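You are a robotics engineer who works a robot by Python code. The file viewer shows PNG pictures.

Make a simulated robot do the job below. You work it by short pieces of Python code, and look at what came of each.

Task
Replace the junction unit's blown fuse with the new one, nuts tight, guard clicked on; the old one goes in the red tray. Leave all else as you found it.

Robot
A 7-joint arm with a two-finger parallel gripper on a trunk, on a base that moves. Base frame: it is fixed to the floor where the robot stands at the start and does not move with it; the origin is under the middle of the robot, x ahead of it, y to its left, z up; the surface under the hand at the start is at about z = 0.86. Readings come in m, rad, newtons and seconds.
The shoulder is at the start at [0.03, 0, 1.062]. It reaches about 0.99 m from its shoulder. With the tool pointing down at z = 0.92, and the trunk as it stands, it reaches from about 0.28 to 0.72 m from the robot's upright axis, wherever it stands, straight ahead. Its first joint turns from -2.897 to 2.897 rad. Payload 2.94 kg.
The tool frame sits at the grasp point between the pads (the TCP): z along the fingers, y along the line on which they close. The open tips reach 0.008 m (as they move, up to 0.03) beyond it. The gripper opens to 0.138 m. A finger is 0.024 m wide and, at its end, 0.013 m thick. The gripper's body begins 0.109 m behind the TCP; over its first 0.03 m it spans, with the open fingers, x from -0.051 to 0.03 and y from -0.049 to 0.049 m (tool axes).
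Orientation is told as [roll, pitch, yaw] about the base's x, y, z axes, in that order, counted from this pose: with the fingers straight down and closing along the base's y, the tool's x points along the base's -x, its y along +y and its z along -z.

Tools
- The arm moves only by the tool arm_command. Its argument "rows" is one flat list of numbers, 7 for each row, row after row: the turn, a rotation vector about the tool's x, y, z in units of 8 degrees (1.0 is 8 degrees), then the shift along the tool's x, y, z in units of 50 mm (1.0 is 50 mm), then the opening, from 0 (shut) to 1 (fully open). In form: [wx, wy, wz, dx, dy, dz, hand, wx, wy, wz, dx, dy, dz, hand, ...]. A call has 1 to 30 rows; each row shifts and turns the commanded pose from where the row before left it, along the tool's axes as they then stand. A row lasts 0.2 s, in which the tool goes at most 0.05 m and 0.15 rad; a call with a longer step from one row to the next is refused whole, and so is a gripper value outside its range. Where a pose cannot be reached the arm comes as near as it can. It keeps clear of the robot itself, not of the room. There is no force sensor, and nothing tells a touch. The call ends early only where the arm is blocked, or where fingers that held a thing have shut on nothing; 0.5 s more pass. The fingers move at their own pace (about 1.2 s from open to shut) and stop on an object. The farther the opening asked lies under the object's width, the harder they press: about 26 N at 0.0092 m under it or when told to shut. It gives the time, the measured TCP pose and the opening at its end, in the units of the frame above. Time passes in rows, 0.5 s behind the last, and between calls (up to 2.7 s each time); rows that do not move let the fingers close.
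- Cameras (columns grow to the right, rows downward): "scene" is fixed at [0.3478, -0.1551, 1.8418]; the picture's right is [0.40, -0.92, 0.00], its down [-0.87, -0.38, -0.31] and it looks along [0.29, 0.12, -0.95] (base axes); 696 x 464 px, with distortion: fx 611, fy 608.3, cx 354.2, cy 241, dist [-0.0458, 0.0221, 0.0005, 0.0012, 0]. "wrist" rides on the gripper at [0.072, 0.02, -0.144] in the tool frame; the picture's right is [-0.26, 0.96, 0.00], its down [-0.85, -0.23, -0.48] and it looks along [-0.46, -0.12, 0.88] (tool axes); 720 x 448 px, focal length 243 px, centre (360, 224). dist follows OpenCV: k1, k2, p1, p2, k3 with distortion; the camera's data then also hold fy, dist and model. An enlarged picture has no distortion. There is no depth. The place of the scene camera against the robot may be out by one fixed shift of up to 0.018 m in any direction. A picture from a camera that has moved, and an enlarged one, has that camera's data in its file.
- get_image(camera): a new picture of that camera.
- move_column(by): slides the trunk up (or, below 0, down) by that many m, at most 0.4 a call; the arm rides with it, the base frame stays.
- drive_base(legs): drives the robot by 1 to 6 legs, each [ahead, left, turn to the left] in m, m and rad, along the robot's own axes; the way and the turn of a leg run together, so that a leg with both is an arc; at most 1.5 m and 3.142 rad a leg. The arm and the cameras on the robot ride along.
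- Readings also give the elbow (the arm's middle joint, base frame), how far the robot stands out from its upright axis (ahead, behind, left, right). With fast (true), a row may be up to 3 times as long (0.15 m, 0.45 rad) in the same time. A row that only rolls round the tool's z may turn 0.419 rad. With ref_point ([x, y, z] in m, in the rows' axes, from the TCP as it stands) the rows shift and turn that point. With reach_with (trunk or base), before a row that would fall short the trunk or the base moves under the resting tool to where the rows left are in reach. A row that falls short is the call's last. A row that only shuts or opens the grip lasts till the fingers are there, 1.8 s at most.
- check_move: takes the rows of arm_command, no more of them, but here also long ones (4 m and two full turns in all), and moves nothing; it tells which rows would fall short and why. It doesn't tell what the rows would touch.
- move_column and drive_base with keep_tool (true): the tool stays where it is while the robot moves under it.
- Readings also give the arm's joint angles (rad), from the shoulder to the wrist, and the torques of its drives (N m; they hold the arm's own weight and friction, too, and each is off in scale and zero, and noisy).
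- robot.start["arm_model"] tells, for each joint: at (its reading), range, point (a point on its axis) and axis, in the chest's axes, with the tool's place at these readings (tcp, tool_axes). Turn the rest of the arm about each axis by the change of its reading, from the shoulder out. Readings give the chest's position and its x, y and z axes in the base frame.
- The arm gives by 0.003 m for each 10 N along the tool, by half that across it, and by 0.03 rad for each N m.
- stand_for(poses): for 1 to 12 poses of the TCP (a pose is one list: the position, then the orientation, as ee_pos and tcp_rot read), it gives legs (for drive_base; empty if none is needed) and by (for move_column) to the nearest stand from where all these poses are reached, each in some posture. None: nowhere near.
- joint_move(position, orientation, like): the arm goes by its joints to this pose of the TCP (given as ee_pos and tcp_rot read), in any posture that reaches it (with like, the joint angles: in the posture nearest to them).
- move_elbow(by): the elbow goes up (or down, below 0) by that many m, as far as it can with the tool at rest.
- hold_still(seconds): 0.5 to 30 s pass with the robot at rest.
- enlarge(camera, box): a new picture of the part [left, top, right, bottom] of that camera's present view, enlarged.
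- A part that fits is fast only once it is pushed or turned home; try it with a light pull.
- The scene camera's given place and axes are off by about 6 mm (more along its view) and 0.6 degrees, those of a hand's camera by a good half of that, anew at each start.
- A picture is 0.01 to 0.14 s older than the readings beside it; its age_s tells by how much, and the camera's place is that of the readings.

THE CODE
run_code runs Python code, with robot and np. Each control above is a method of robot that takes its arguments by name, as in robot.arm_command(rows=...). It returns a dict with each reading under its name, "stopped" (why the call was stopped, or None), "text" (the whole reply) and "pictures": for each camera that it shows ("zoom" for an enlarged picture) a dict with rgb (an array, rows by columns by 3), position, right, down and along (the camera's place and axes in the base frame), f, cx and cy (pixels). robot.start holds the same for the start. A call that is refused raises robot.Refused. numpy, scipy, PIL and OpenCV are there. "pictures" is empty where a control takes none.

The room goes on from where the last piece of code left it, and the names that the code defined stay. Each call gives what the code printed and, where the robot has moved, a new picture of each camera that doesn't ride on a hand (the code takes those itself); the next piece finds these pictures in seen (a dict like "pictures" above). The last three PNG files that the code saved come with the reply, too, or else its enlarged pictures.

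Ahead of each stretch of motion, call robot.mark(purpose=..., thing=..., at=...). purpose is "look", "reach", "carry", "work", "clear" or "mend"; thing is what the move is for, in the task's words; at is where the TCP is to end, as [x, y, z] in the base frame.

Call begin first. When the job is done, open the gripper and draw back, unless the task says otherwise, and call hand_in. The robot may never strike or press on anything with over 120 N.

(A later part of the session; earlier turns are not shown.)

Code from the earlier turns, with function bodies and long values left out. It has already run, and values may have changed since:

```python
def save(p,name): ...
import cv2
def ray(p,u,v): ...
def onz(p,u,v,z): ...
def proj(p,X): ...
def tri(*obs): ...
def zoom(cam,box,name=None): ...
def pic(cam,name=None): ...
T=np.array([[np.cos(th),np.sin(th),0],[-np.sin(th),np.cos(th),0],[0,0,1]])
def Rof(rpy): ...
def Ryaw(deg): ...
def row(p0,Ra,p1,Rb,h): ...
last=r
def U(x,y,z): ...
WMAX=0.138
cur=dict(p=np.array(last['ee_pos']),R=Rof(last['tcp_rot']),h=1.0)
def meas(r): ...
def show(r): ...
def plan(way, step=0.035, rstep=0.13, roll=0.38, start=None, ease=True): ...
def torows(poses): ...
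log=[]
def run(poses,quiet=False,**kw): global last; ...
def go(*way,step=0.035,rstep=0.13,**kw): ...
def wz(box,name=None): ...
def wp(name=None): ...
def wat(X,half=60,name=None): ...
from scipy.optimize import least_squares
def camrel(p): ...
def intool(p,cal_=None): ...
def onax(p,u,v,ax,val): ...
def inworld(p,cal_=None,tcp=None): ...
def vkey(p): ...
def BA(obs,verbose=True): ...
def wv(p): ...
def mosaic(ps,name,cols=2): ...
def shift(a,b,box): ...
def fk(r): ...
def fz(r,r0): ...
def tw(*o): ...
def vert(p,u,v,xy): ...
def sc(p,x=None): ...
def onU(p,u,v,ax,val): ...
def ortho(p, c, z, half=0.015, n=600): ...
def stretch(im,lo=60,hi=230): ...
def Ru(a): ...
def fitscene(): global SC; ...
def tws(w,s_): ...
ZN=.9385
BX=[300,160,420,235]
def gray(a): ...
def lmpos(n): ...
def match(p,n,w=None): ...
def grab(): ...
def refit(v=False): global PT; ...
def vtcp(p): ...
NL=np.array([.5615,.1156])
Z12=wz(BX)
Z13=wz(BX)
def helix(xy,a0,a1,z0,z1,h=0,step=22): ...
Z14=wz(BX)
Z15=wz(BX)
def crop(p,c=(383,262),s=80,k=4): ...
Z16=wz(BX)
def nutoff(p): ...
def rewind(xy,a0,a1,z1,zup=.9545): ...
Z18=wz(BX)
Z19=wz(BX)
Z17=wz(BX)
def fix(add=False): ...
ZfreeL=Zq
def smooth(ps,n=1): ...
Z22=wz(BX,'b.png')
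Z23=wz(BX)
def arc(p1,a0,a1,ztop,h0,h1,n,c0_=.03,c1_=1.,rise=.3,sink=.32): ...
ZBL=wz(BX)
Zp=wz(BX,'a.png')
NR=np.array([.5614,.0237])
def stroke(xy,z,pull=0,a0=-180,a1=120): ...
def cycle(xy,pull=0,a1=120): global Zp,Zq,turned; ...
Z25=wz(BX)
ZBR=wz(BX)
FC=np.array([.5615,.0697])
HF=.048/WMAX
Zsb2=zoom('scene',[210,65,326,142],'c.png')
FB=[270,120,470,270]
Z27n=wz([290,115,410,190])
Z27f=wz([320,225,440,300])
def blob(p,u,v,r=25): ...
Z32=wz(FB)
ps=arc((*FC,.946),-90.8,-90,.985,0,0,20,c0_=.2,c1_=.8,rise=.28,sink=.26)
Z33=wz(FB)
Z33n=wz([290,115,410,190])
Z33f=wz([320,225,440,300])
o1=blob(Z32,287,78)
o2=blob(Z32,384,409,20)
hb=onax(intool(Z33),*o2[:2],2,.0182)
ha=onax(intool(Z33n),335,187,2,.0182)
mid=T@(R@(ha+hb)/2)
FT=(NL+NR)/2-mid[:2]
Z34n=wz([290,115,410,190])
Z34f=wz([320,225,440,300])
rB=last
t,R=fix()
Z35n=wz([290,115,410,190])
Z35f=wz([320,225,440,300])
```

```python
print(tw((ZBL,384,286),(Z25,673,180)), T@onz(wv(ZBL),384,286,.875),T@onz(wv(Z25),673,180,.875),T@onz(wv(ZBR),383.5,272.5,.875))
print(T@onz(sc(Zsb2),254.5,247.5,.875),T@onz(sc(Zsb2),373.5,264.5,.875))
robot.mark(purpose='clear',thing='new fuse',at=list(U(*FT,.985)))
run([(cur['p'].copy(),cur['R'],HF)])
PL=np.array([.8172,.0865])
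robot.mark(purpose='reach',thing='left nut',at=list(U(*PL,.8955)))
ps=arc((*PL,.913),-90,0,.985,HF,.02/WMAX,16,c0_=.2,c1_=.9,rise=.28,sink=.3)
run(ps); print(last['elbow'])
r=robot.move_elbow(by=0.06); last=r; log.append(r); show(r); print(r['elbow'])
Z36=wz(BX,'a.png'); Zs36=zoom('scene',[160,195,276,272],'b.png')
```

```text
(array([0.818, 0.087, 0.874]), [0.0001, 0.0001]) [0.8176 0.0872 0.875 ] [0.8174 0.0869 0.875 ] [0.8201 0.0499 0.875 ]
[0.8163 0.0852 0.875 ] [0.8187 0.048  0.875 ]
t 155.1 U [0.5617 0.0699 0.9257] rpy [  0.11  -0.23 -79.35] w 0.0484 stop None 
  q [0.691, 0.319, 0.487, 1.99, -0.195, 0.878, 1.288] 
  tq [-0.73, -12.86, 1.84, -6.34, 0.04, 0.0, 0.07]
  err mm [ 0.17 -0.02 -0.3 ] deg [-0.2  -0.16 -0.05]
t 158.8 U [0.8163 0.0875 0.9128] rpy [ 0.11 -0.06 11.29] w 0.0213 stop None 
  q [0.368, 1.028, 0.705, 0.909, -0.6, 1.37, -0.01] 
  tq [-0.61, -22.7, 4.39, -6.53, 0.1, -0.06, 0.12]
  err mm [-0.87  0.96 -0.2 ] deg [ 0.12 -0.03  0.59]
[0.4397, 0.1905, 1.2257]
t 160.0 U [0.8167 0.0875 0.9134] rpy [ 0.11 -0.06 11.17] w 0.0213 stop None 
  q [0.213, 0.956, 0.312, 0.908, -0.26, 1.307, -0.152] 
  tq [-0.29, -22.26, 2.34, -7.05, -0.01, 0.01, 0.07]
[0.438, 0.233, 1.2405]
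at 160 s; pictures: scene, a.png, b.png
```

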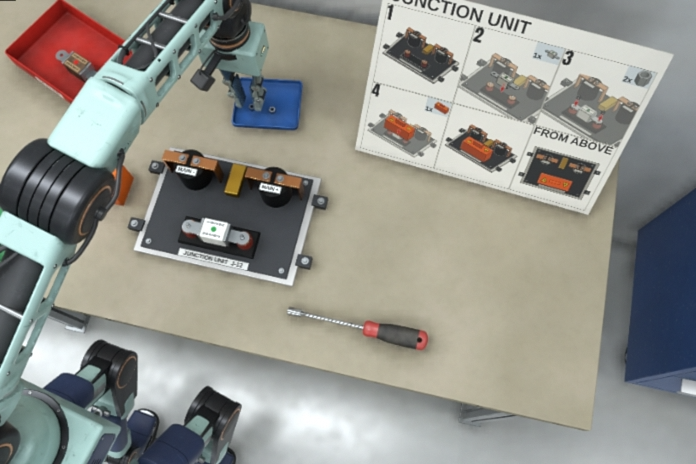

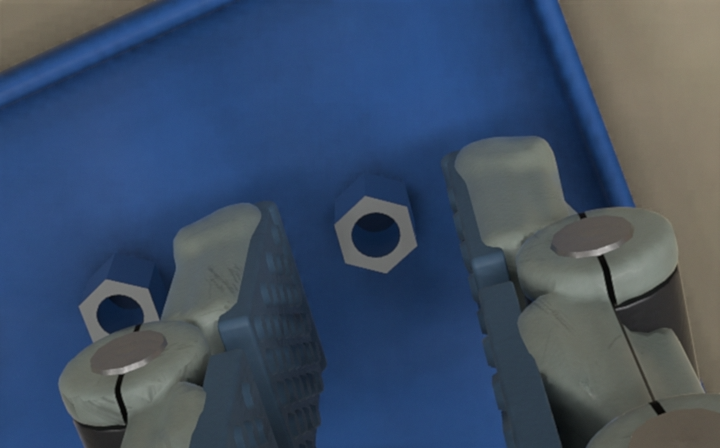

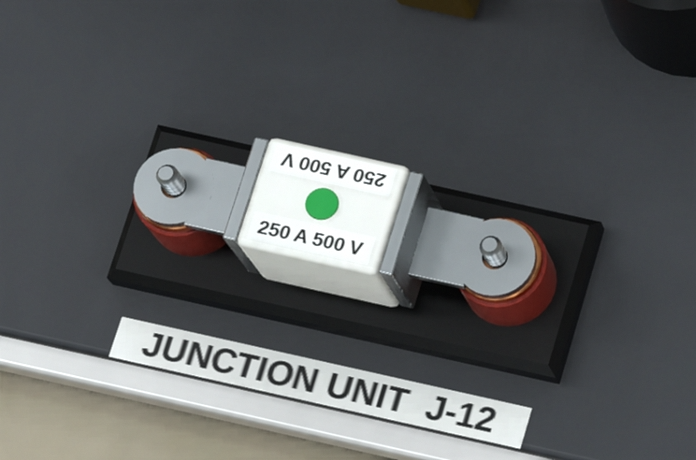

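```python
def hole(p,u,v,r=34):
    u,v=int(u),int(v); a=p['rgb'][v-r:v+r+1,u-r:u+r+1,0].astype('float32'); k=6
    a=cv2.resize(a,None,fx=k,fy=k,interpolation=cv2.INTER_CUBIC); c=a[r*k+3,r*k+3]; thr=(c+np.percentile(a,80))/2
    m=(a<thr).astype('uint8'); n,L=cv2.connectedComponents(m); m=(L==L[r*k+3,r*k+3]).astype('uint8')
    cs,_=cv2.findContours(m,cv2.RETR_EXTERNAL,cv2.CHAIN_APPROX_NONE); (x,y),(w,h_),an=cv2.fitEllipse(max(cs,key=len))
    return np.array([u-r+(x+.5)/k-.5,v-r+(y+.5)/k-.5,w/k,h_/k])
for p,uv in [(Z22,(383,280)),(Z23,(383,280)),(ZBL,(384,286)),(Z25,(383,276)),(ZBR,(383,273)),(Z36,(375,235))]:
    hh=hole(p,*uv); print(hh,onax(intool(p),*hh[:2],2,p['tcp'][0][2]-.875),onax(intool(p),*hh[:2],0,0))
hh=hole(Z36,375,235); X=onz(wv(Z36),*hh[:2],.875); print(T@X)
cur['p']=meas(last)[0].copy(); PL=(T@X)[:2]
run([(U(*PL,z),Ru(0),.018/WMAX) for z in (.907,.9,.8955)])
Z37=wz(BX,'a.png'); hh=hole(Z37,383,280); print(hh,onax(intool(Z37),*hh[:2],2,Z37['tcp'][0][2]-.875),onax(intool(Z37),*hh[:2],0,0))
```

```text
[382.6587 280.2409  47.4622  52.7482] [-0.0067 -0.0015  0.0351] [ 0.     -0.      0.0203]
[382.6823 280.2547  47.3086  52.356 ] [ 0.     -0.      0.0202] [ 0.     -0.      0.0203]
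[383.2879 285.7104  47.5049  52.5976] [-0.0011 -0.0002  0.0211] [0.     0.     0.0186]
[381.4394 275.3214  47.4063  52.2554] [-0.0001 -0.0002  0.022 ] [ 0.     -0.0001  0.0218]
[381.8852 272.4055  47.2511  52.0285] [ 0.0003 -0.      0.0219] [ 0.     -0.0001  0.0227]
[375.3846 234.5388  44.4998  48.2667] [-0.0013 -0.001   0.0384] [ 0.     -0.0007  0.0352]
[0.8181 0.0865 0.875 ]
t 161.1 U [0.8181 0.0846 0.8954] rpy [ 0.06  0.34 11.06] w 0.0179 stop None 
  q [0.209, 0.988, 0.307, 0.899, -0.265, 1.293, -0.152] 
  tq [-0.55, -23.14, 2.3, -7.34, 0.07, -0.04, 0.01]
  err mm [ 0.04 -1.98 -0.1 ] deg [-0.01  0.35  0.36]
[380.9983 274.8312  48.1212  52.8567] [ 0.0007 -0.      0.0204] [ 0.     -0.0002  0.022 ]
at 161 s; pictures: scene, a.png
```

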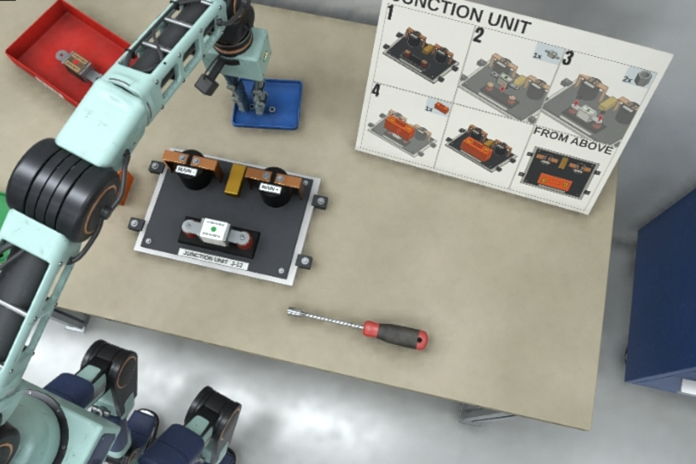

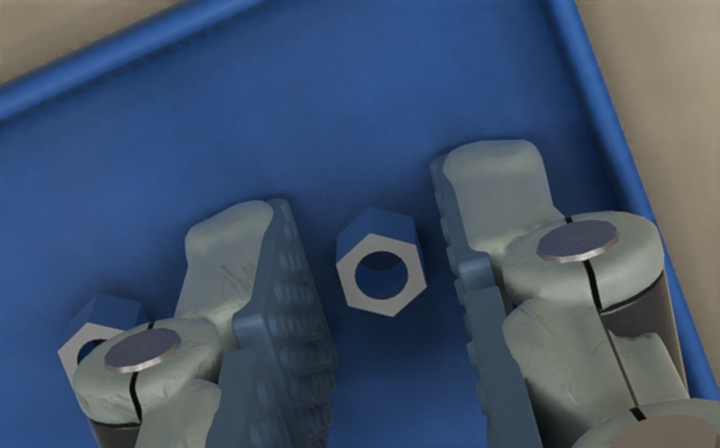

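```python
def relshift(pa,pb,pts,x0=(0,0,0)):
    # pts: list of (u,v,z_tool) in pa; finds the shift of the scene in the tool frame from pa to pb
    A=cv2.GaussianBlur(pa['rgb'].astype('float32'),(0,0),2); B=cv2.GaussianBlur(pb['rgb'].astype('float32'),(0,0),2)
    A=A[...,0]/(A.sum(2)+10); B=B[...,0]/(B.sum(2)+10)
    from scipy.ndimage import map_coordinates as mc
    pts=np.array(pts,float); X=np.array([onax(intool(pa),u,v,2,z) for u,v,z in pts]); a=mc(A,[pts[:,1],pts[:,0]],order=1); q=intool(pb)
    def f(x):
        d=X+x*1e-3-q['position']; w=d@q['along']; return mc(B,[q['cy']+q['f']*(d@q['down'])/w,q['cx']+q['f']*(d@q['right'])/w],order=1,mode='nearest')-a
    return least_squares(f,np.array(x0,float)+1e-2,diff_step=None,x_scale=1,jac='3-point').x
def edgepts(p,zn,c):
    A=cv2.GaussianBlur(p['rgb'].astype('float32'),(0,0),2); A=A[...,0]/(A.sum(2)+10); G=np.hypot(*np.gradient(A)); vv,uu=np.nonzero(G>.012); out=[]
    for u,v in zip(uu,vv):
        if min(u,v)<14 or u>705 or v>434: continue
        if np.hypot(u-c[0],v-c[1])<31: out+=[(u,v,zn)]*3
        elif v<125 or u>680: out.append((u,v,zn-.001))
    return out
P23=edgepts(Z23,.0203,(383,280)); print(len(P23),relshift(Z23,ZBL,P23),relshift(Z23,Z37,P23))
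```

```text
5588 [-0.2038 -0.023  -1.1064] [ 1.3955  0.1006 -1.3281]
at 161 s; pictures: none, as the robot has not moved
```

```python
p=cur['p']+U(-.0012,0,.0008)
run([(p,Ru(0),.018/WMAX),(p,Ru(0),0)])
Z38=wz(BX); mosaic([Z23,Z38],'a.png'); print(hole(Z38,383,280),relshift(Z23,Z38,P23))
```

```text
t 161.7 U [0.817  0.0868 0.8953] rpy [ 0.    0.29 11.12] w 0.0101 stop None 
  q [0.211, 0.981, 0.307, 0.909, -0.265, 1.29, -0.15] 
  tq [-0.77, -22.12, 2.35, -7.78, 0.04, 0.14, 0.06]
  err mm [ 0.14  0.27 -1.  ] deg [-0.05  0.28  0.42]
[382.6365 280.1449  47.709   52.5274] [ 0.0867 -0.1152  0.0786]
at 162 s; pictures: scene, a.png
```

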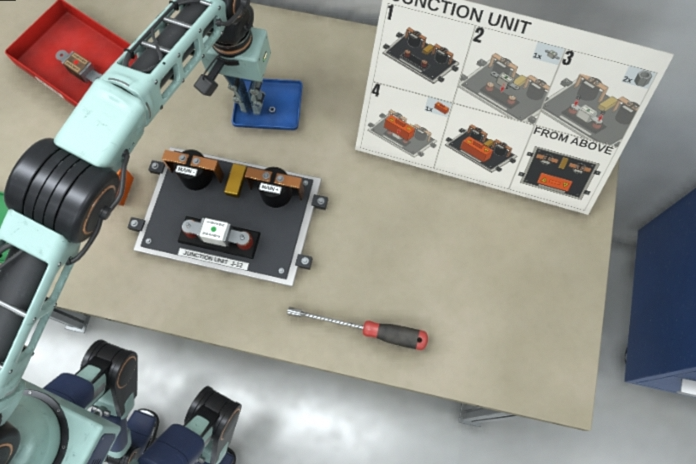

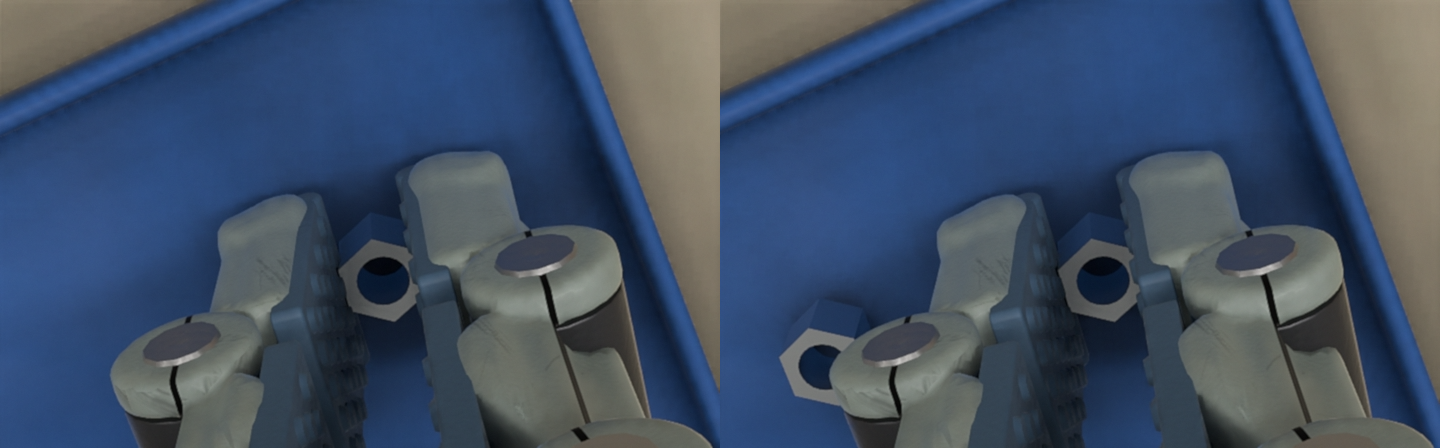

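```python
robot.mark(purpose='carry',thing='left nut',at=list(U(*NL,.944)))
ps=arc((*NL,.953),0,120,.985,0,0,19,c0_=.1,c1_=.9,rise=.3,sink=.3)
run(ps); print(last['elbow'])
t,R=fix(True); print(T@(t-cur['p'])*1e3)
Z39=wz(BX,'a.png')
```

```text
t 165.8 U [0.5611 0.1146 0.9525] rpy [  0.17  -0.29 131.09] w 0.0101 stop None 
  q [0.888, 0.281, 0.815, 2.011, -0.248, 0.956, -2.229] 
  tq [-0.73, -10.79, 2.08, -6.36, 0.1, -0.02, 0.08]
  err mm [-0.36 -0.99 -0.5 ] deg [0.1  0.32 0.39]
[0.2262, 0.2054, 1.4014]
vision ['mainM', 'jM', 'jM2', 'jR'] 1.1 [0.5604 0.1146 0.9532] [0.16 0.31 0.37]
[-1.0793 -0.9766  0.21  ]
at 166 s; pictures: scene, a.png
```

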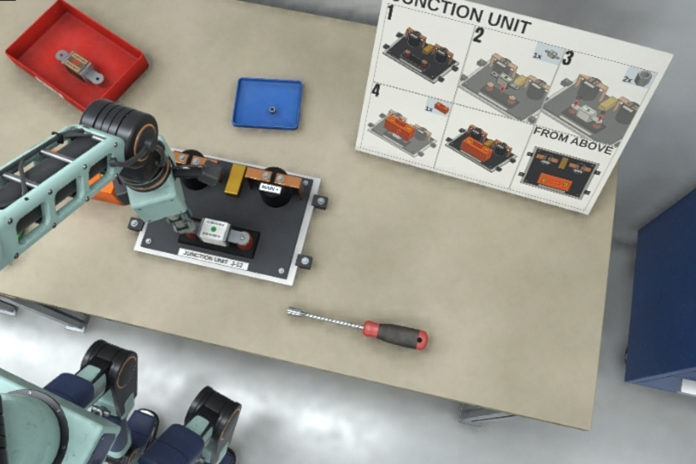

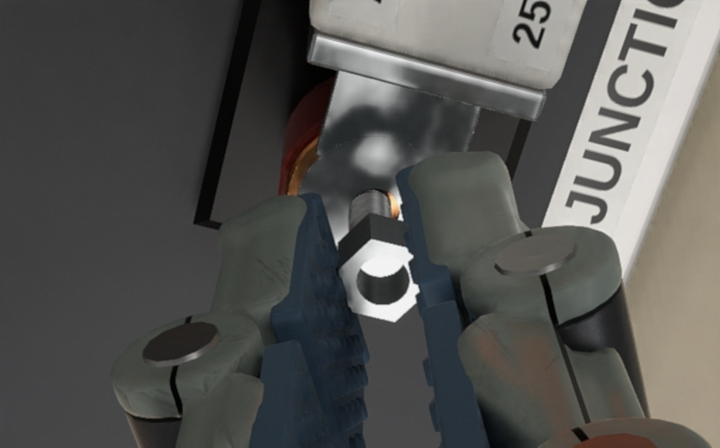

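```python
NL=np.array([.5615,.1154]); cur['p']=t.copy(); rB=last
run([(U(*NL,z),Ru(120),0) for z in (.9515,.949,.9472)])
t,R=fix(); e=T@(t-cur['p']); print(e*1e3,fz(last,rB)); Z40=wz(BX)
if np.hypot(*e[:2])<.0009:
    cur['p']=(cur['p']+t)/2
    run([(U(*NL,z),Ru(120),0) for z in (.9455,.944,.9425)])
    t,R=fix(); e=T@(t-cur['p']); print(e*1e3,fz(last,rB))
Z41=wz(BX); mosaic([stretch(crop(p,k=3),0,255) for p in (ZfreeL,Z40,Z41)],'a.png',3)
```

```text
t 166.7 U [0.5624 0.1156 0.9467] rpy [  0.06  -0.29 130.98] w 0.0101 stop None 
  q [0.876, 0.293, 0.81, 2.016, -0.26, 0.941, -2.213] 
  tq [-0.62, -10.27, 2.23, -6.54, 0.06, 0.02, 0.03]
  err mm [ 0.94  0.18 -0.5 ] deg [0.18 0.23 0.28]
vision ['mainM', 'jM', 'jM2', 'jR'] 0.5 [0.5618 0.1155 0.9471] [0.21 0.2  0.27]
[ 0.2584  0.1036 -0.0947] [ 0.7671 -0.1621 -1.1899]
t 167.7 U [0.5604 0.1151 0.943 ] rpy [  0.06   0.   130.86] w 0.0101 stop None 
  q [0.876, 0.297, 0.806, 2.026, -0.265, 0.927, -2.211] 
  tq [0.14, -9.59, 1.69, -4.47, -0.09, 0.72, 0.01]
  err mm [-1.09 -0.35  0.5 ] deg [-0.04  0.04  0.16]
vision ['mainM', 'jM', 'jM2', 'jR'] 1.1 [0.5613 0.1155 0.9433] [-0.02  0.03  0.19]
[-0.2293  0.1354  0.8436] [-2.58   -0.3145 -3.091 ]
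at 168 s; pictures: scene, a.png
```

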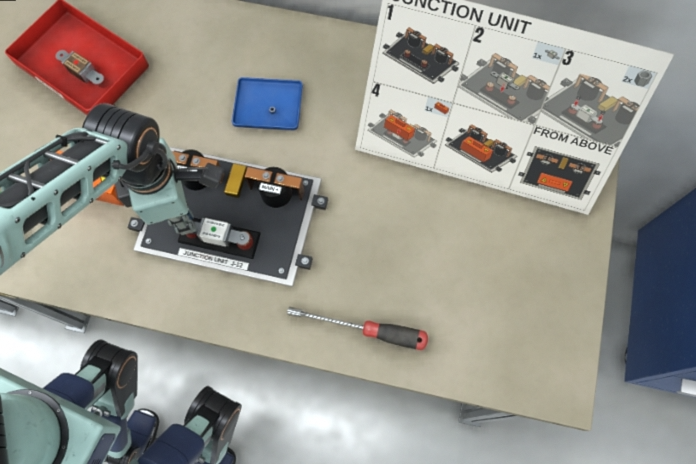

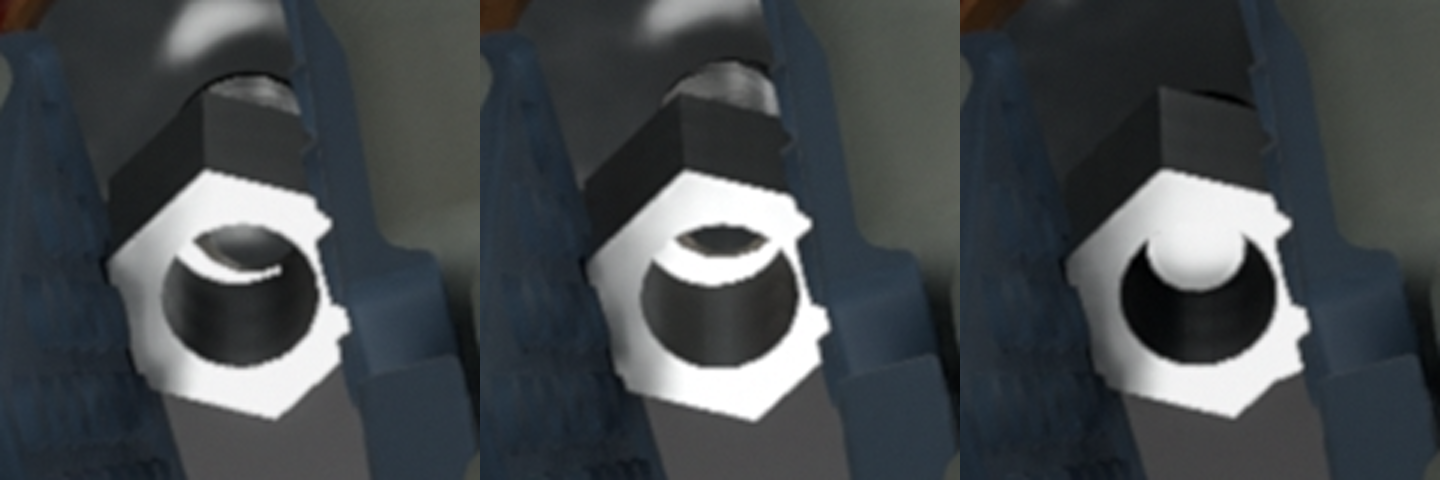

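```python
robot.mark(purpose='work',thing='left nut',at=list(U(*NL,ZN)))
ps=[(U(*NL,.9424),Ru(112),0),(U(*NL,.9423),Ru(98),0)]+helix(NL,98,-174,.9423,.9415,step=23)+[(U(*NL,.9447),Ru(-180),0)]
run(ps); on=300
t,R=fix(); print(T@(t-cur['p'])*1e3); Z42=wz(BX); mosaic([stretch(crop(p,k=3),0,200) for p in (Z41,Z42)],'a.png',2)
```

```text
t 171.1 U [0.5608 0.1148 0.9427] rpy [  -0.29   -0.11 -169.14] w 0.0101 stop None 
  q [0.138, 0.22, -0.042, 2.023, 0.017, 0.901, 2.766] 
  tq [-0.71, -12.62, 0.04, -8.76, -0.03, -0.63, 0.09]
  err mm [-0.74 -0.62 -2.  ] deg [0.26 0.17 0.16]
vision ['mainM', 'jR', 'cFL', 'cFR'] 1.0 [0.5614 0.1153 0.9427] [0.29 0.1  0.22]
[-0.0799 -0.0805 -1.9944]
at 171 s; pictures: scene, a.png
```

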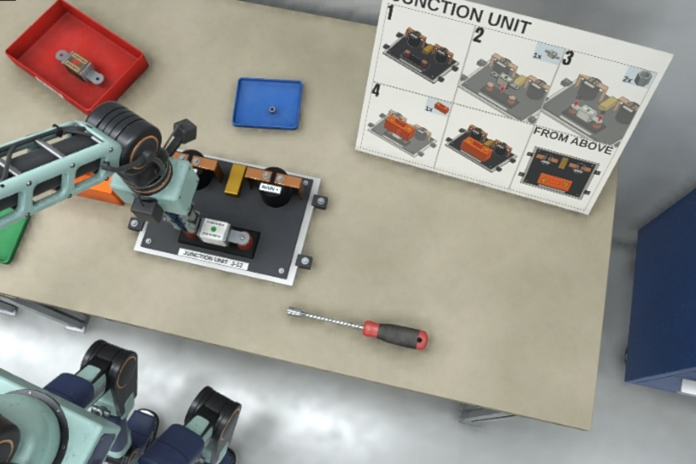

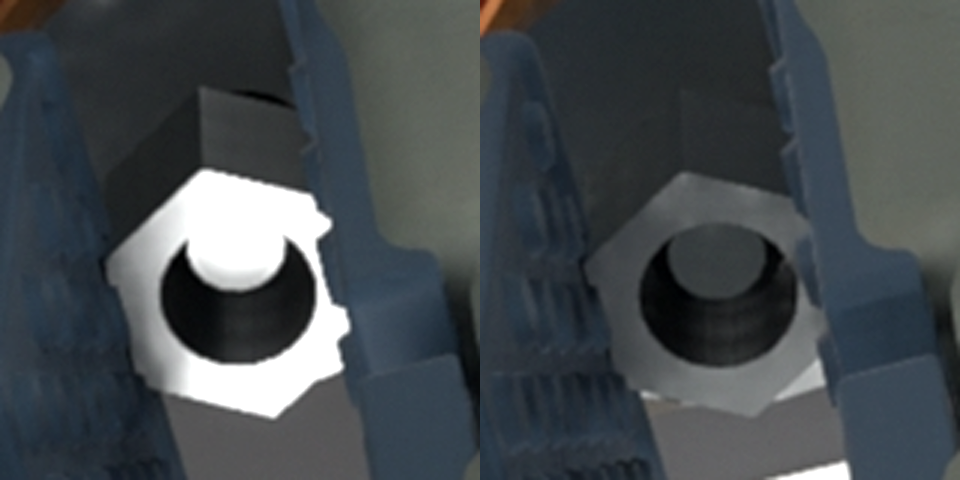

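```python
def cycle_on(xy,a1=-180):
    global left,Zp,Zq
    z=ZN+max(left,0)/360*.001
    run(rewind(xy,-180,120,z),quiet=True); Zp=wz(BX); t,R=fix()
    e=T@(t-cur['p']); print('pre-grip err mm',e*1e3, last['joint angles'])
    assert np.abs(e[:2]).max()<.0019 and abs(e[2])<.003 and not last['stopped']
    cur['p']=(cur['p']+t)/2
    run(stroke(xy,z,a0=120,a1=a1)); left-=120-a1
    Zq=wz(BX); t,R=fix(); print('left',left,'z err mm',(t[2]-cur['p'][2])*1e3)
left=1560; ims=[]
for k in range(4):
    cycle_on(NL); ims+=[Zp,Zq]; assert .0093<last['width']<.0105
mosaic([stretch(crop(p,k=2),0,200) for p in ims],'a.png',4)
```

```text
vision ['mainM', 'jM', 'jM2', 'jR'] 0.7 [0.562  0.1153 0.9409] [-0.02  0.25  0.2 ]
pre-grip err mm [ 0.4832 -0.12   -1.9338] [0.771, 0.281, 0.686, 2.023, -0.222, 0.916, -2.25]
t 178.9 U [0.5615 0.1142 0.9414] rpy [  -0.29    0.   -169.37] w 0.0099 stop None 
  q [0.133, 0.22, -0.045, 2.026, 0.017, 0.897, 2.768] 
  tq [-0.99, -12.05, 0.36, -6.75, -0.15, 0.0, 0.07]
  err mm [-0.03 -1.16 -0.6 ] deg [ 0.28  0.05 -0.07]
vision ['mainM', 'jR', 'cFL', 'cFR'] 1.4 [0.5617 0.1153 0.9417] [ 0.28 -0.01 -0.  ]
left 1260 z err mm -0.2873761313051393
vision ['mainM', 'jM', 'jM2', 'jR'] 1.2 [0.5612 0.1153 0.9415] [0.06 0.35 0.15]
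pre-grip err mm [-0.2631 -0.0526 -0.524 ] [0.709, 0.264, 0.609, 2.025, -0.188, 0.913, -2.278]
t 186.8 U [0.562  0.1158 0.9406] rpy [   0.06    0.   -169.37] w 0.0099 stop None 
  q [0.04, 0.225, -0.15, 2.028, 0.044, 0.894, 2.747] 
  tq [0.07, -12.52, -1.07, -7.23, -0.66, -0.4, 0.08]
  err mm [ 0.47  0.37 -0.57] deg [-0.06 -0.01 -0.07]
vision ['mainM', 'jR', 'cFL', 'cFR'] 1.7 [0.5615 0.1156 0.9408] [ 0.01  0.03 -0.06]
left 960 z err mm -0.34775532924846697
vision ['mainM', 'jM', 'jM2', 'jR'] 2.2 [0.5607 0.1149 0.941 ] [0.15 0.17 0.12]
pre-grip err mm [-0.8202 -0.474  -0.1279] [0.621, 0.248, 0.504, 2.028, -0.15, 0.904, -2.316]
t 194.4 U [0.5617 0.1163 0.94  ] rpy [  -0.34   -0.23 -169.25] w 0.0099 stop None 
  q [-0.026, 0.23, -0.223, 2.023, 0.066, 0.901, 2.724] 
  tq [-0.75, -11.91, 0.47, -7.0, 0.26, 0.0, -0.03]
  err mm [ 0.17  0.94 -0.33] deg [0.3  0.29 0.05]
vision ['mainM', 'jR', 'cFL', 'cFR'] 1.5 [0.5619 0.1153 0.9405] [0.28 0.22 0.08]
left 660 z err mm 0.13739051514505274
vision ['mainM', 'jM', 'jM2', 'jR'] 1.8 [0.5623 0.1161 0.9389] [-0.09  0.25  0.3 ]
pre-grip err mm [ 0.8082  0.6961 -1.3937] [0.557, 0.248, 0.436, 2.026, -0.134, 0.899, -2.33]
t 202.2 U [0.5618 0.116  0.9395] rpy [  -0.29   -0.06 -169.02] w 0.0101 stop None 
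  q [-0.068, 0.23, -0.272, 2.03, 0.084, 0.894, 2.704] 
  tq [-0.49, -11.79, -0.09, -6.77, 0.07, -0.01, 0.14]
  err mm [0.31 0.61 0.  ] deg [0.27 0.11 0.28]
vision ['mainM', 'jR', 'cFL', 'cFR'] 0.6 [0.5614 0.1153 0.9394] [0.26 0.05 0.28]
left 360 z err mm -0.11660310259675732
at 202 s; pictures: scene, a.png
```

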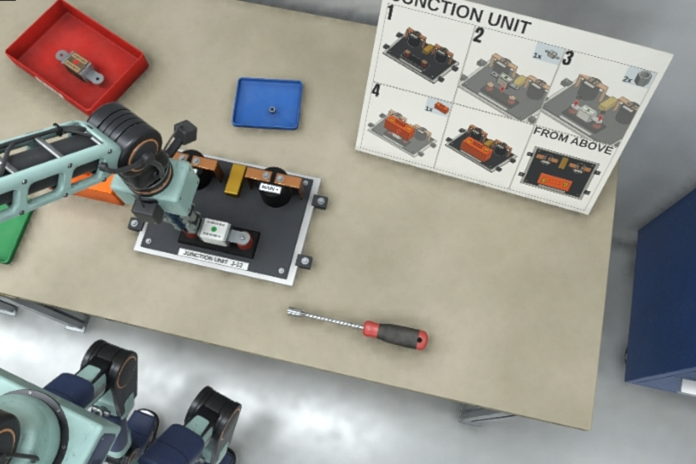

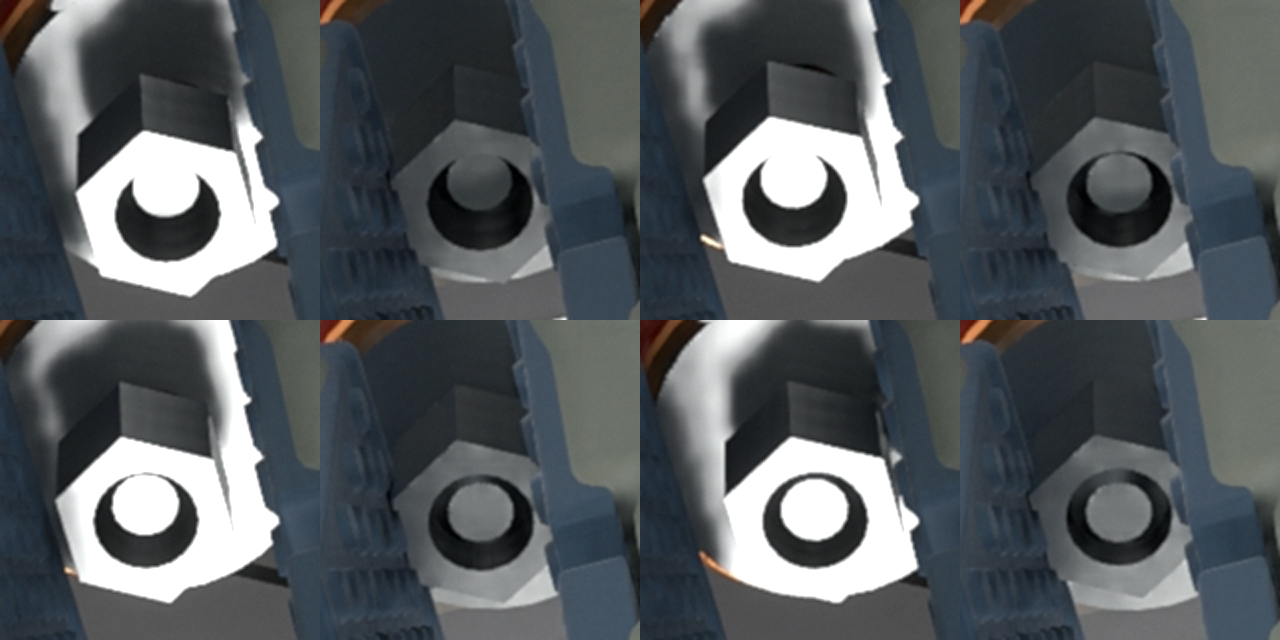

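```python
from scipy.ndimage import map_coordinates as mc
def rings(p,c=(382,280)):
    G=np.log(gray(p['rgb'])+25); an=np.linspace(0,2*np.pi,90,endpoint=False)
    def score(x,a,b,sg):
        pt=lambda d:mc(G,[x[1]+(b+d)*np.sin(an),x[0]+(a+d)*np.cos(an)],order=1)
        return sg*np.tanh(3*(pt(.9)-pt(-.9))).mean()
    out=[]
    for a,b,sg,c0 in ((26.2,23.7,1,c),(16.6,15.1,-1,None)):
        c0=out[0] if c0 is None else c0; rg=12 if sg>0 else 8
        x=np.array(max(((c0[0]+i,c0[1]+j) for i in range(-rg,rg+1) for j in range(-rg,rg+1)),key=lambda x:score(x,a,b,sg)),float)
        Gl=gray(p['rgb'])
        for _ in range(2):
            ds=np.arange(-2.5,2.51,.1); Pp=np.array([mc(Gl,[x[1]+(b+d)*np.sin(an),x[0]+(a+d)*np.cos(an)],order=3) for d in ds[::2]]); gr=(sg*np.gradient(Pp,axis=0)).clip(0)**3; d=(gr*ds[::2,None]).sum(0)/(gr.sum(0)+1e-9)
            A=np.c_[np.cos(an),np.sin(an),np.ones_like(an),np.cos(2*an),np.sin(2*an)]; s=least_squares(lambda y:A@y-d,np.zeros(5),loss='soft_l1',f_scale=.2).x; x+=s[:2]
        out.append(x)
    return out[0],out[1]-out[0]
for n,p in [(0,Z12),(60,Z13),(150,Z14),(300,Z15),(360,Z16),(360,Z18),(660,Z19),(660,Z17),('prev',ims[5]),('prev',ims[6]),('now',Zq)]: print(n,*rings(p))
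```

```text
0 [382.3026 281.0704] [0.0715 0.4454]
60 [382.3102 281.1347] [0.0266 0.0309]
150 [382.3413 281.1758] [-0.0014 -1.0282]
300 [382.3509 280.7014] [-0.0047 -2.5066]
360 [382.1263 280.1425] [-0.0368 -2.9378]
360 [386.2156 270.5661] [-0.1231 -2.7621]
660 [383.0141 279.5516] [-0.2016 -5.6384]
660 [377.7507 283.5269] [-0.109  -5.6943]
prev [383.0108 282.8344] [-0.1141 -5.252 ]
prev [390.1765 281.736 ] [-0.3934 -5.3202]
now [382.0824 280.0484] [-0.1055 -2.377 ]
at 202 s; pictures: none, as the robot has not moved
```

```python
left=300
cycle_on(NL,a1=-165); print(rings(Zq)); ims=[Zq]
for a in (-178,-184):
    run([(U(*NL,ZN),Ru(a),0)]); ims.append(wz(BX)); print(rings(ims[-1]))
mosaic([stretch(crop(p,k=3),0,200) for p in ims],'a.png',3)
```

```text
vision ['mainM', 'jM', 'jM2', 'jR'] 1.5 [0.5613 0.115  0.9388] [0.18 0.22 0.02]
pre-grip err mm [-0.1919 -0.4323 -0.5033] [0.468, 0.239, 0.33, 2.026, -0.096, 0.897, -2.363]
t 210.2 U [0.5624 0.1148 0.938 ] rpy [  -0.11   -0.11 -154.35] w 0.01 stop None 
  q [-0.113, 0.237, -0.319, 2.03, 0.096, 0.89, 2.438] 
  tq [-0.4, -12.06, -0.34, -6.84, 0.03, -0.06, 0.08]
  err mm [ 0.89 -0.62 -0.54] deg [ 0.05  0.15 -0.05]
vision ['mainM', 'mainP', 'jR', 'cFL', 'cFR'] 1.3 [0.5617 0.1155 0.9379] [ 0.1   0.1  -0.02]
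left 15 z err mm -0.6884620650728923
(array([382.7742, 284.6698]), array([-0.003 ,  0.3003]))
t 210.7 U [0.5624 0.1148 0.938 ] rpy [  -0.17    0.   -167.13] w 0.01 stop None 
  q [-0.141, 0.239, -0.354, 2.032, 0.108, 0.89, 2.649] 
  tq [-1.2, -11.77, -0.21, -6.43, 0.12, -0.09, 0.05]
  err mm [ 0.89 -0.62 -0.5 ] deg [0.17 0.04 0.17]
(array([382.8005, 284.6463]), array([0.0081, 0.3851]))
t 211.8 U [0.5624 0.1147 0.938 ] rpy [  -0.11   -0.11 -173.21] w 0.01 stop None 
  q [-0.155, 0.241, -0.37, 2.032, 0.113, 0.892, 2.749] 
  tq [-0.73, -14.41, -0.6, -8.24, 0.09, 0.0, 0.0]
  err mm [ 0.87 -0.72 -0.5 ] deg [0.1  0.13 0.09]
(array([382.8022, 284.7087]), array([0.1005, 0.367 ]))
at 212 s; pictures: scene, a.png
```

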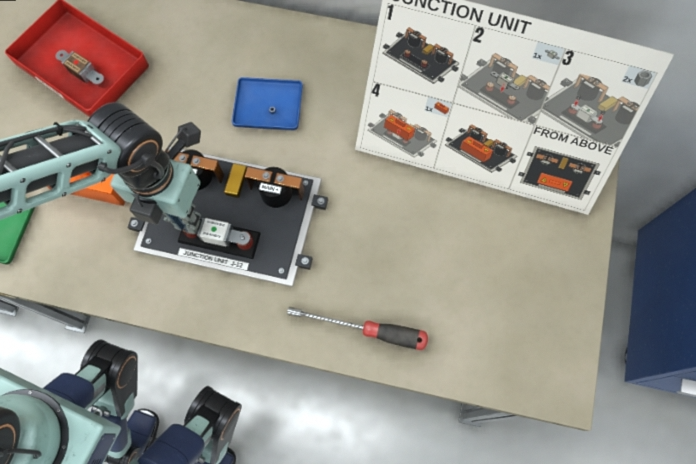

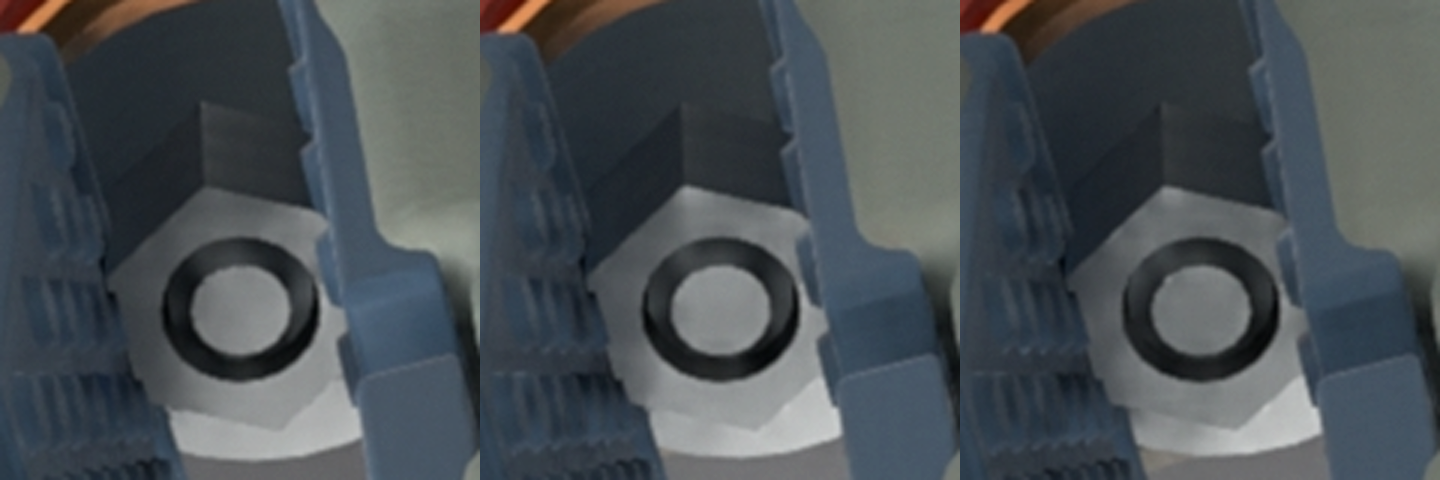

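```python
ims=[ims[-1]]
for a in (-191,-198):
    run([(U(*NL,ZN),Ru(a),0)]); ims.append(wz(BX)); print(rings(ims[-1]))
    if last['joint torques'][6]>.25 or last['width']>.0104: break
mosaic([stretch(crop(p,k=3),0,200) for p in ims],'a.png',3)
```

```text
t 212.8 U [0.5624 0.1147 0.938 ] rpy [  -0.11   -0.17 -179.91] w 0.01 stop None 
  q [-0.171, 0.243, -0.387, 2.03, 0.12, 0.892, 2.861] 
  tq [-0.84, -13.86, -0.65, -8.66, 0.15, -0.14, 0.14]
  err mm [ 0.87 -0.72 -0.5 ] deg [0.11 0.17 0.39]
(array([382.7793, 284.5229]), array([0.0044, 0.5154]))
t 213.4 U [0.5624 0.1147 0.9381] rpy [ -0.17  -0.17 172.98] w 0.0103 stop None 
  q [-0.19, 0.243, -0.408, 2.03, 0.124, 0.894, 2.983] 
  tq [-1.71, -14.33, -0.3, -8.92, 0.54, 0.35, 0.2]
  err mm [ 0.87 -0.72 -0.4 ] deg [0.19 0.15 0.28]
(array([382.6635, 284.1915]), array([0.0109, 0.5777]))
at 213 s; pictures: scene, a.png
```

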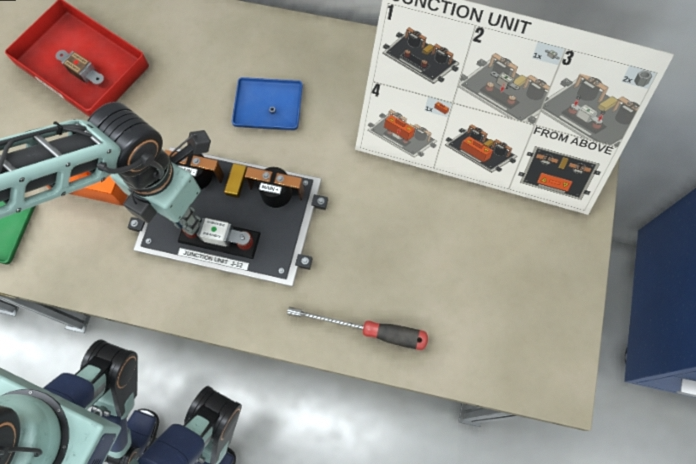

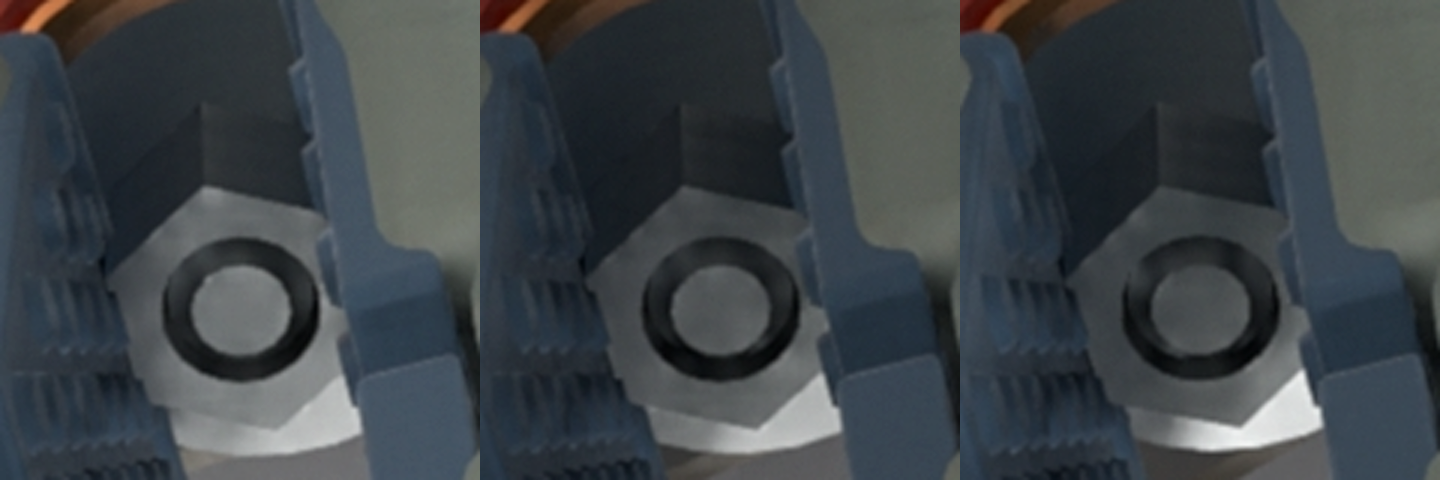

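```python
ps=[(U(*NL,ZN-.0005),Ru(-201),0),(U(*NL,ZN-.0008),Ru(-204),0)]
c=robot.check_move(rows=torows(ps))['text']; print(c)
if 'every row' in c:
    run(ps); ims.append(wz(BX)); print(rings(ims[-1]))
def hexang(p):
    c,_=rings(p); q=intool(p); C=onax(q,*c,2,.0195); G=gray(p['rgb']); best=[]
    for a in np.arange(-25,25,.25):
        s=0
        for k in (30,-30,150,210):
            n=np.array([np.cos(np.radians(a+k)),np.sin(np.radians(a+k)),0]); tv=np.array([-n[1],n[0],0]); L=np.linspace(-.0024,.0024,15)
            val=[np.array([mc(G,proj(q,C+n*r+tv*l)[::-1,None],order=1)[0] for l in L]) for r in (.0049,.0052)]
            s+=np.abs(val[0]-val[1]).sum()
        best.append((s,a))
    return max(best)[1]
print([hexang(p) for p in ims])
mosaic([stretch(crop(p,k=3),0,200) for p in ims[-3:]],'a.png',3)
```

```text
every row is in reach
t 214.1 U [0.5624 0.1146 0.9382] rpy [  0.     0.   167.13] w 0.0103 stop None 
  q [-0.401, 0.274, -0.653, 2.032, 0.211, 0.902, 3.005] 
  tq [-0.52, -12.77, -1.11, -9.27, 0.23, -0.17, 0.19]
  err mm [ 0.85 -0.82  0.5 ] deg [0.   0.   0.43]
(array([382.6116, 284.0121]), array([0.0757, 0.5487]))
[np.float64(0.0), np.float64(-0.25), np.float64(-2.0), np.float64(-4.5)]
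at 214 s; pictures: scene, a.png
```

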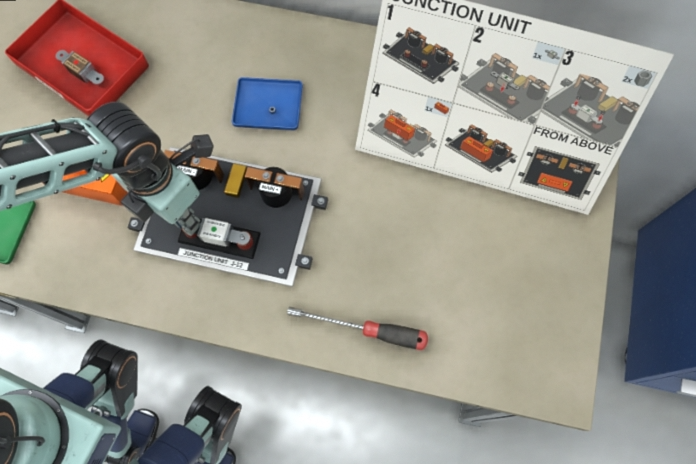

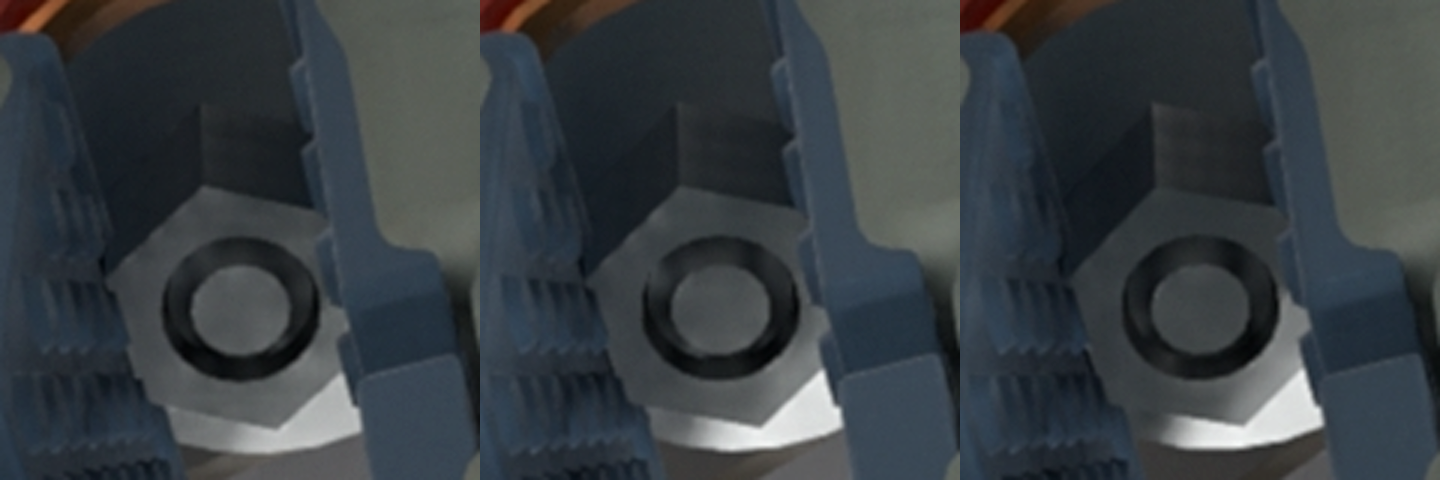

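```python
robot.mark(purpose='clear',thing='left nut',at=list(U(*NL,.985)))
run([(cur['p'].copy(),cur['R'],.0138/WMAX)])
Z43=wz(BX); print(rings(Z43),hexang(Z43)); mosaic([ims[-1],Z43],'a.png')
```

```text
t 215.5 U [0.5612 0.1156 0.938 ] rpy [  0.     0.   167.02] w 0.0135 stop None 
  q [-0.4, 0.274, -0.649, 2.032, 0.211, 0.902, 3.005] 
  tq [-0.36, -10.72, -0.83, -6.73, 0.14, 0.13, 0.01]
  err mm [-0.28  0.21  0.3 ] deg [0.   0.   0.32]
(array([380.4832, 279.1638]), array([0.1047, 0.56  ])) -3.5
at 215 s; pictures: scene, a.png
```

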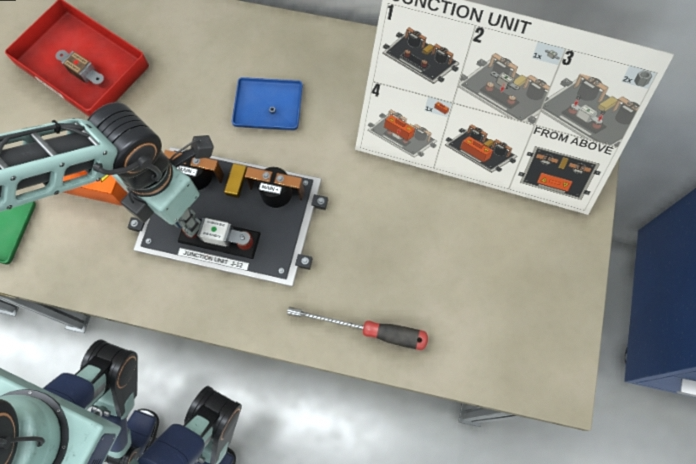

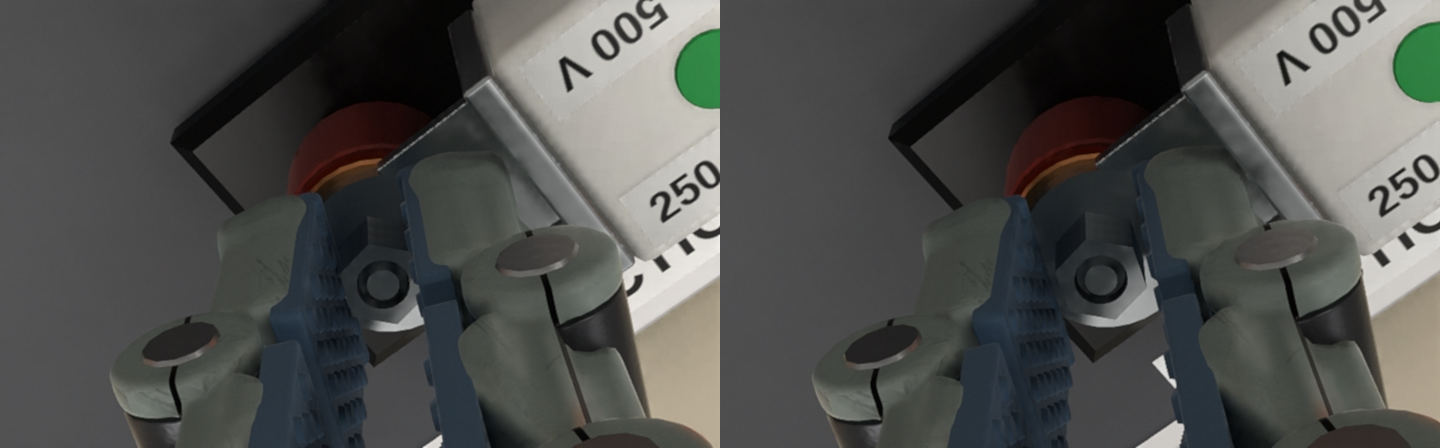

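```python
robot.mark(purpose='work',thing='left nut',at=list(U(*NL,ZN)))
ps=rewind(NL,-204,-80,ZN-.0007)[1:]
ps=[(p,R,.0138/WMAX) for p,R,h in ps]
run(ps,quiet=True); t,R=fix(); e=T@(t-cur['p']); print(e*1e3); assert np.abs(e[:2]).max()<.0017 and abs(e[2])<.0025
cur['p']=(cur['p']+t)/2; z=ZN-.0007; ims=[]
for k,a in enumerate((-88,-95)):
    run(([(U(*NL,z),Ru(-80),.0138/WMAX),(U(*NL,z),Ru(-80),0),(U(*NL,z),Ru(-84),0)] if k==0 else [])+[(U(*NL,z),Ru(a),0)])
    ims.append(wz(BX)); lag=hexang(ims[-1]); print(rings(ims[-1]),'lag',lag,'nut at',a-lag)
    if lag<-9: break
mosaic([stretch(crop(p,k=3),0,200) for p in ims],'a.png',3)
```

```text
vision ['mainM', 'jL', 'cFL', 'cFR'] 1.5 [0.5611 0.1149 0.937 ] [-0.24 -0.1   0.05]
[-0.401  -0.5046 -0.8231]
t 219.0 U [0.5618 0.1144 0.9373] rpy [  0.     0.23 -76.89] w 0.0108 stop None 
  q [-0.138, 0.239, -0.351, 2.032, 0.108, 0.89, 1.072] 
  tq [-1.19, -11.46, 0.61, -6.24, 0.52, 0.25, 0.21]
  err mm [ 0.3  -1.02 -0.5 ] deg [0.22 0.05 0.41]
(array([381.3096, 280.3135]), array([0.0624, 0.5066])) lag -4.5 nut at -83.5
t 219.5 U [0.5611 0.1154 0.9389] rpy [  0.     0.11 -83.82] w 0.011 stop None 
  q [-0.157, 0.239, -0.37, 2.033, 0.112, 0.888, 1.192] 
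  tq [-1.44, -11.81, 0.06, -5.76, 0.39, 0.42, 0.21]
  err mm [-0.41  0.03  1.1 ] deg [0.11 0.01 0.48]
(array([382.632 , 283.8474]), array([0.1288, 0.4582])) lag -9.0 nut at -86.0
at 219 s; pictures: scene, a.png
```

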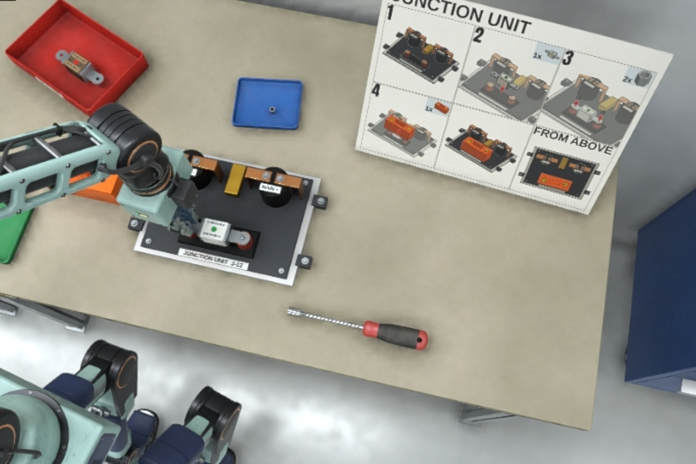

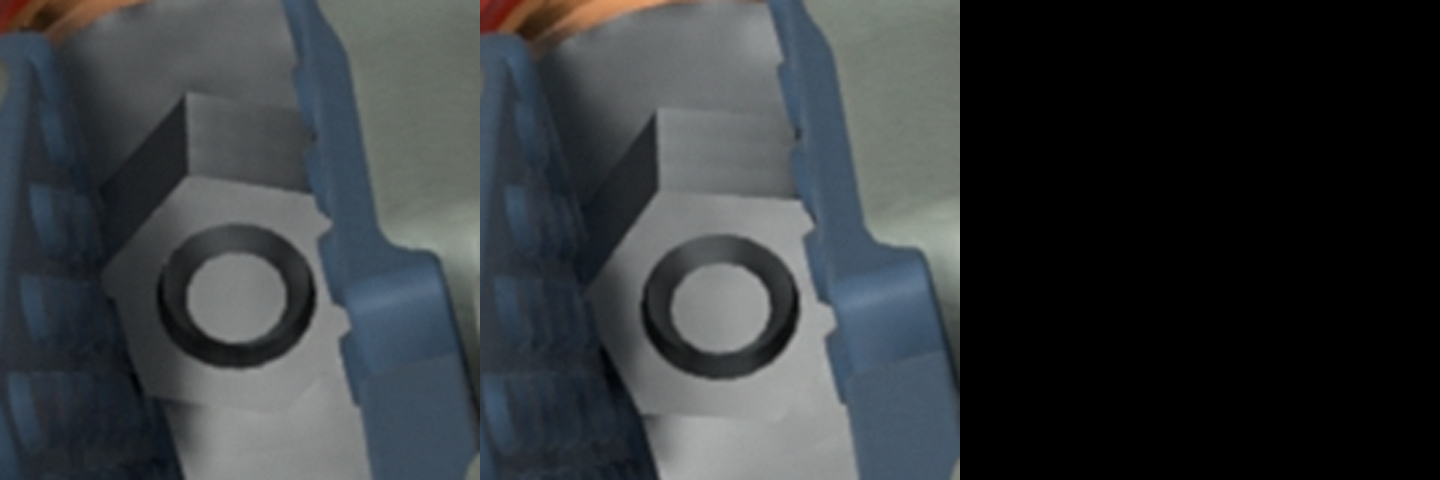

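```python
robot.mark(purpose='clear',thing='left nut',at=list(U(*NL,.985)))
run([(cur['p'].copy(),cur['R'],.018/WMAX)],quiet=True); Z44=wz(BX); print(rings(Z44),hexang(Z44))
PR=np.array([.8200,.0497])
robot.mark(purpose='reach',thing='right nut',at=list(U(*PR,.8955)))
run(arc((*PR,.909),-95,0,.985,.018/WMAX,.018/WMAX,17,c0_=.15,c1_=.88,rise=.26,sink=.3))
Z45=wz(BX); mosaic([Z44,Z45],'a.png'); Zs45=zoom('scene',[160,195,276,272],'b.png')
```

```text
(array([384.5566, 285.7945]), array([-0.0479,  0.4399])) -10.75
t 223.9 U [0.8205 0.0522 0.9083] rpy [-0.11  0.23 11.17] w 0.0181 stop None 
  q [0.11, 1.011, -0.04, 0.782, 0.033, 1.353, -0.328] 
  tq [-0.74, -23.38, 0.2, -7.66, 0.07, -0.05, 0.12]
  err mm [ 0.45  2.48 -0.7 ] deg [-0.16  0.2   0.47]
at 224 s; pictures: scene, a.png, b.png
```

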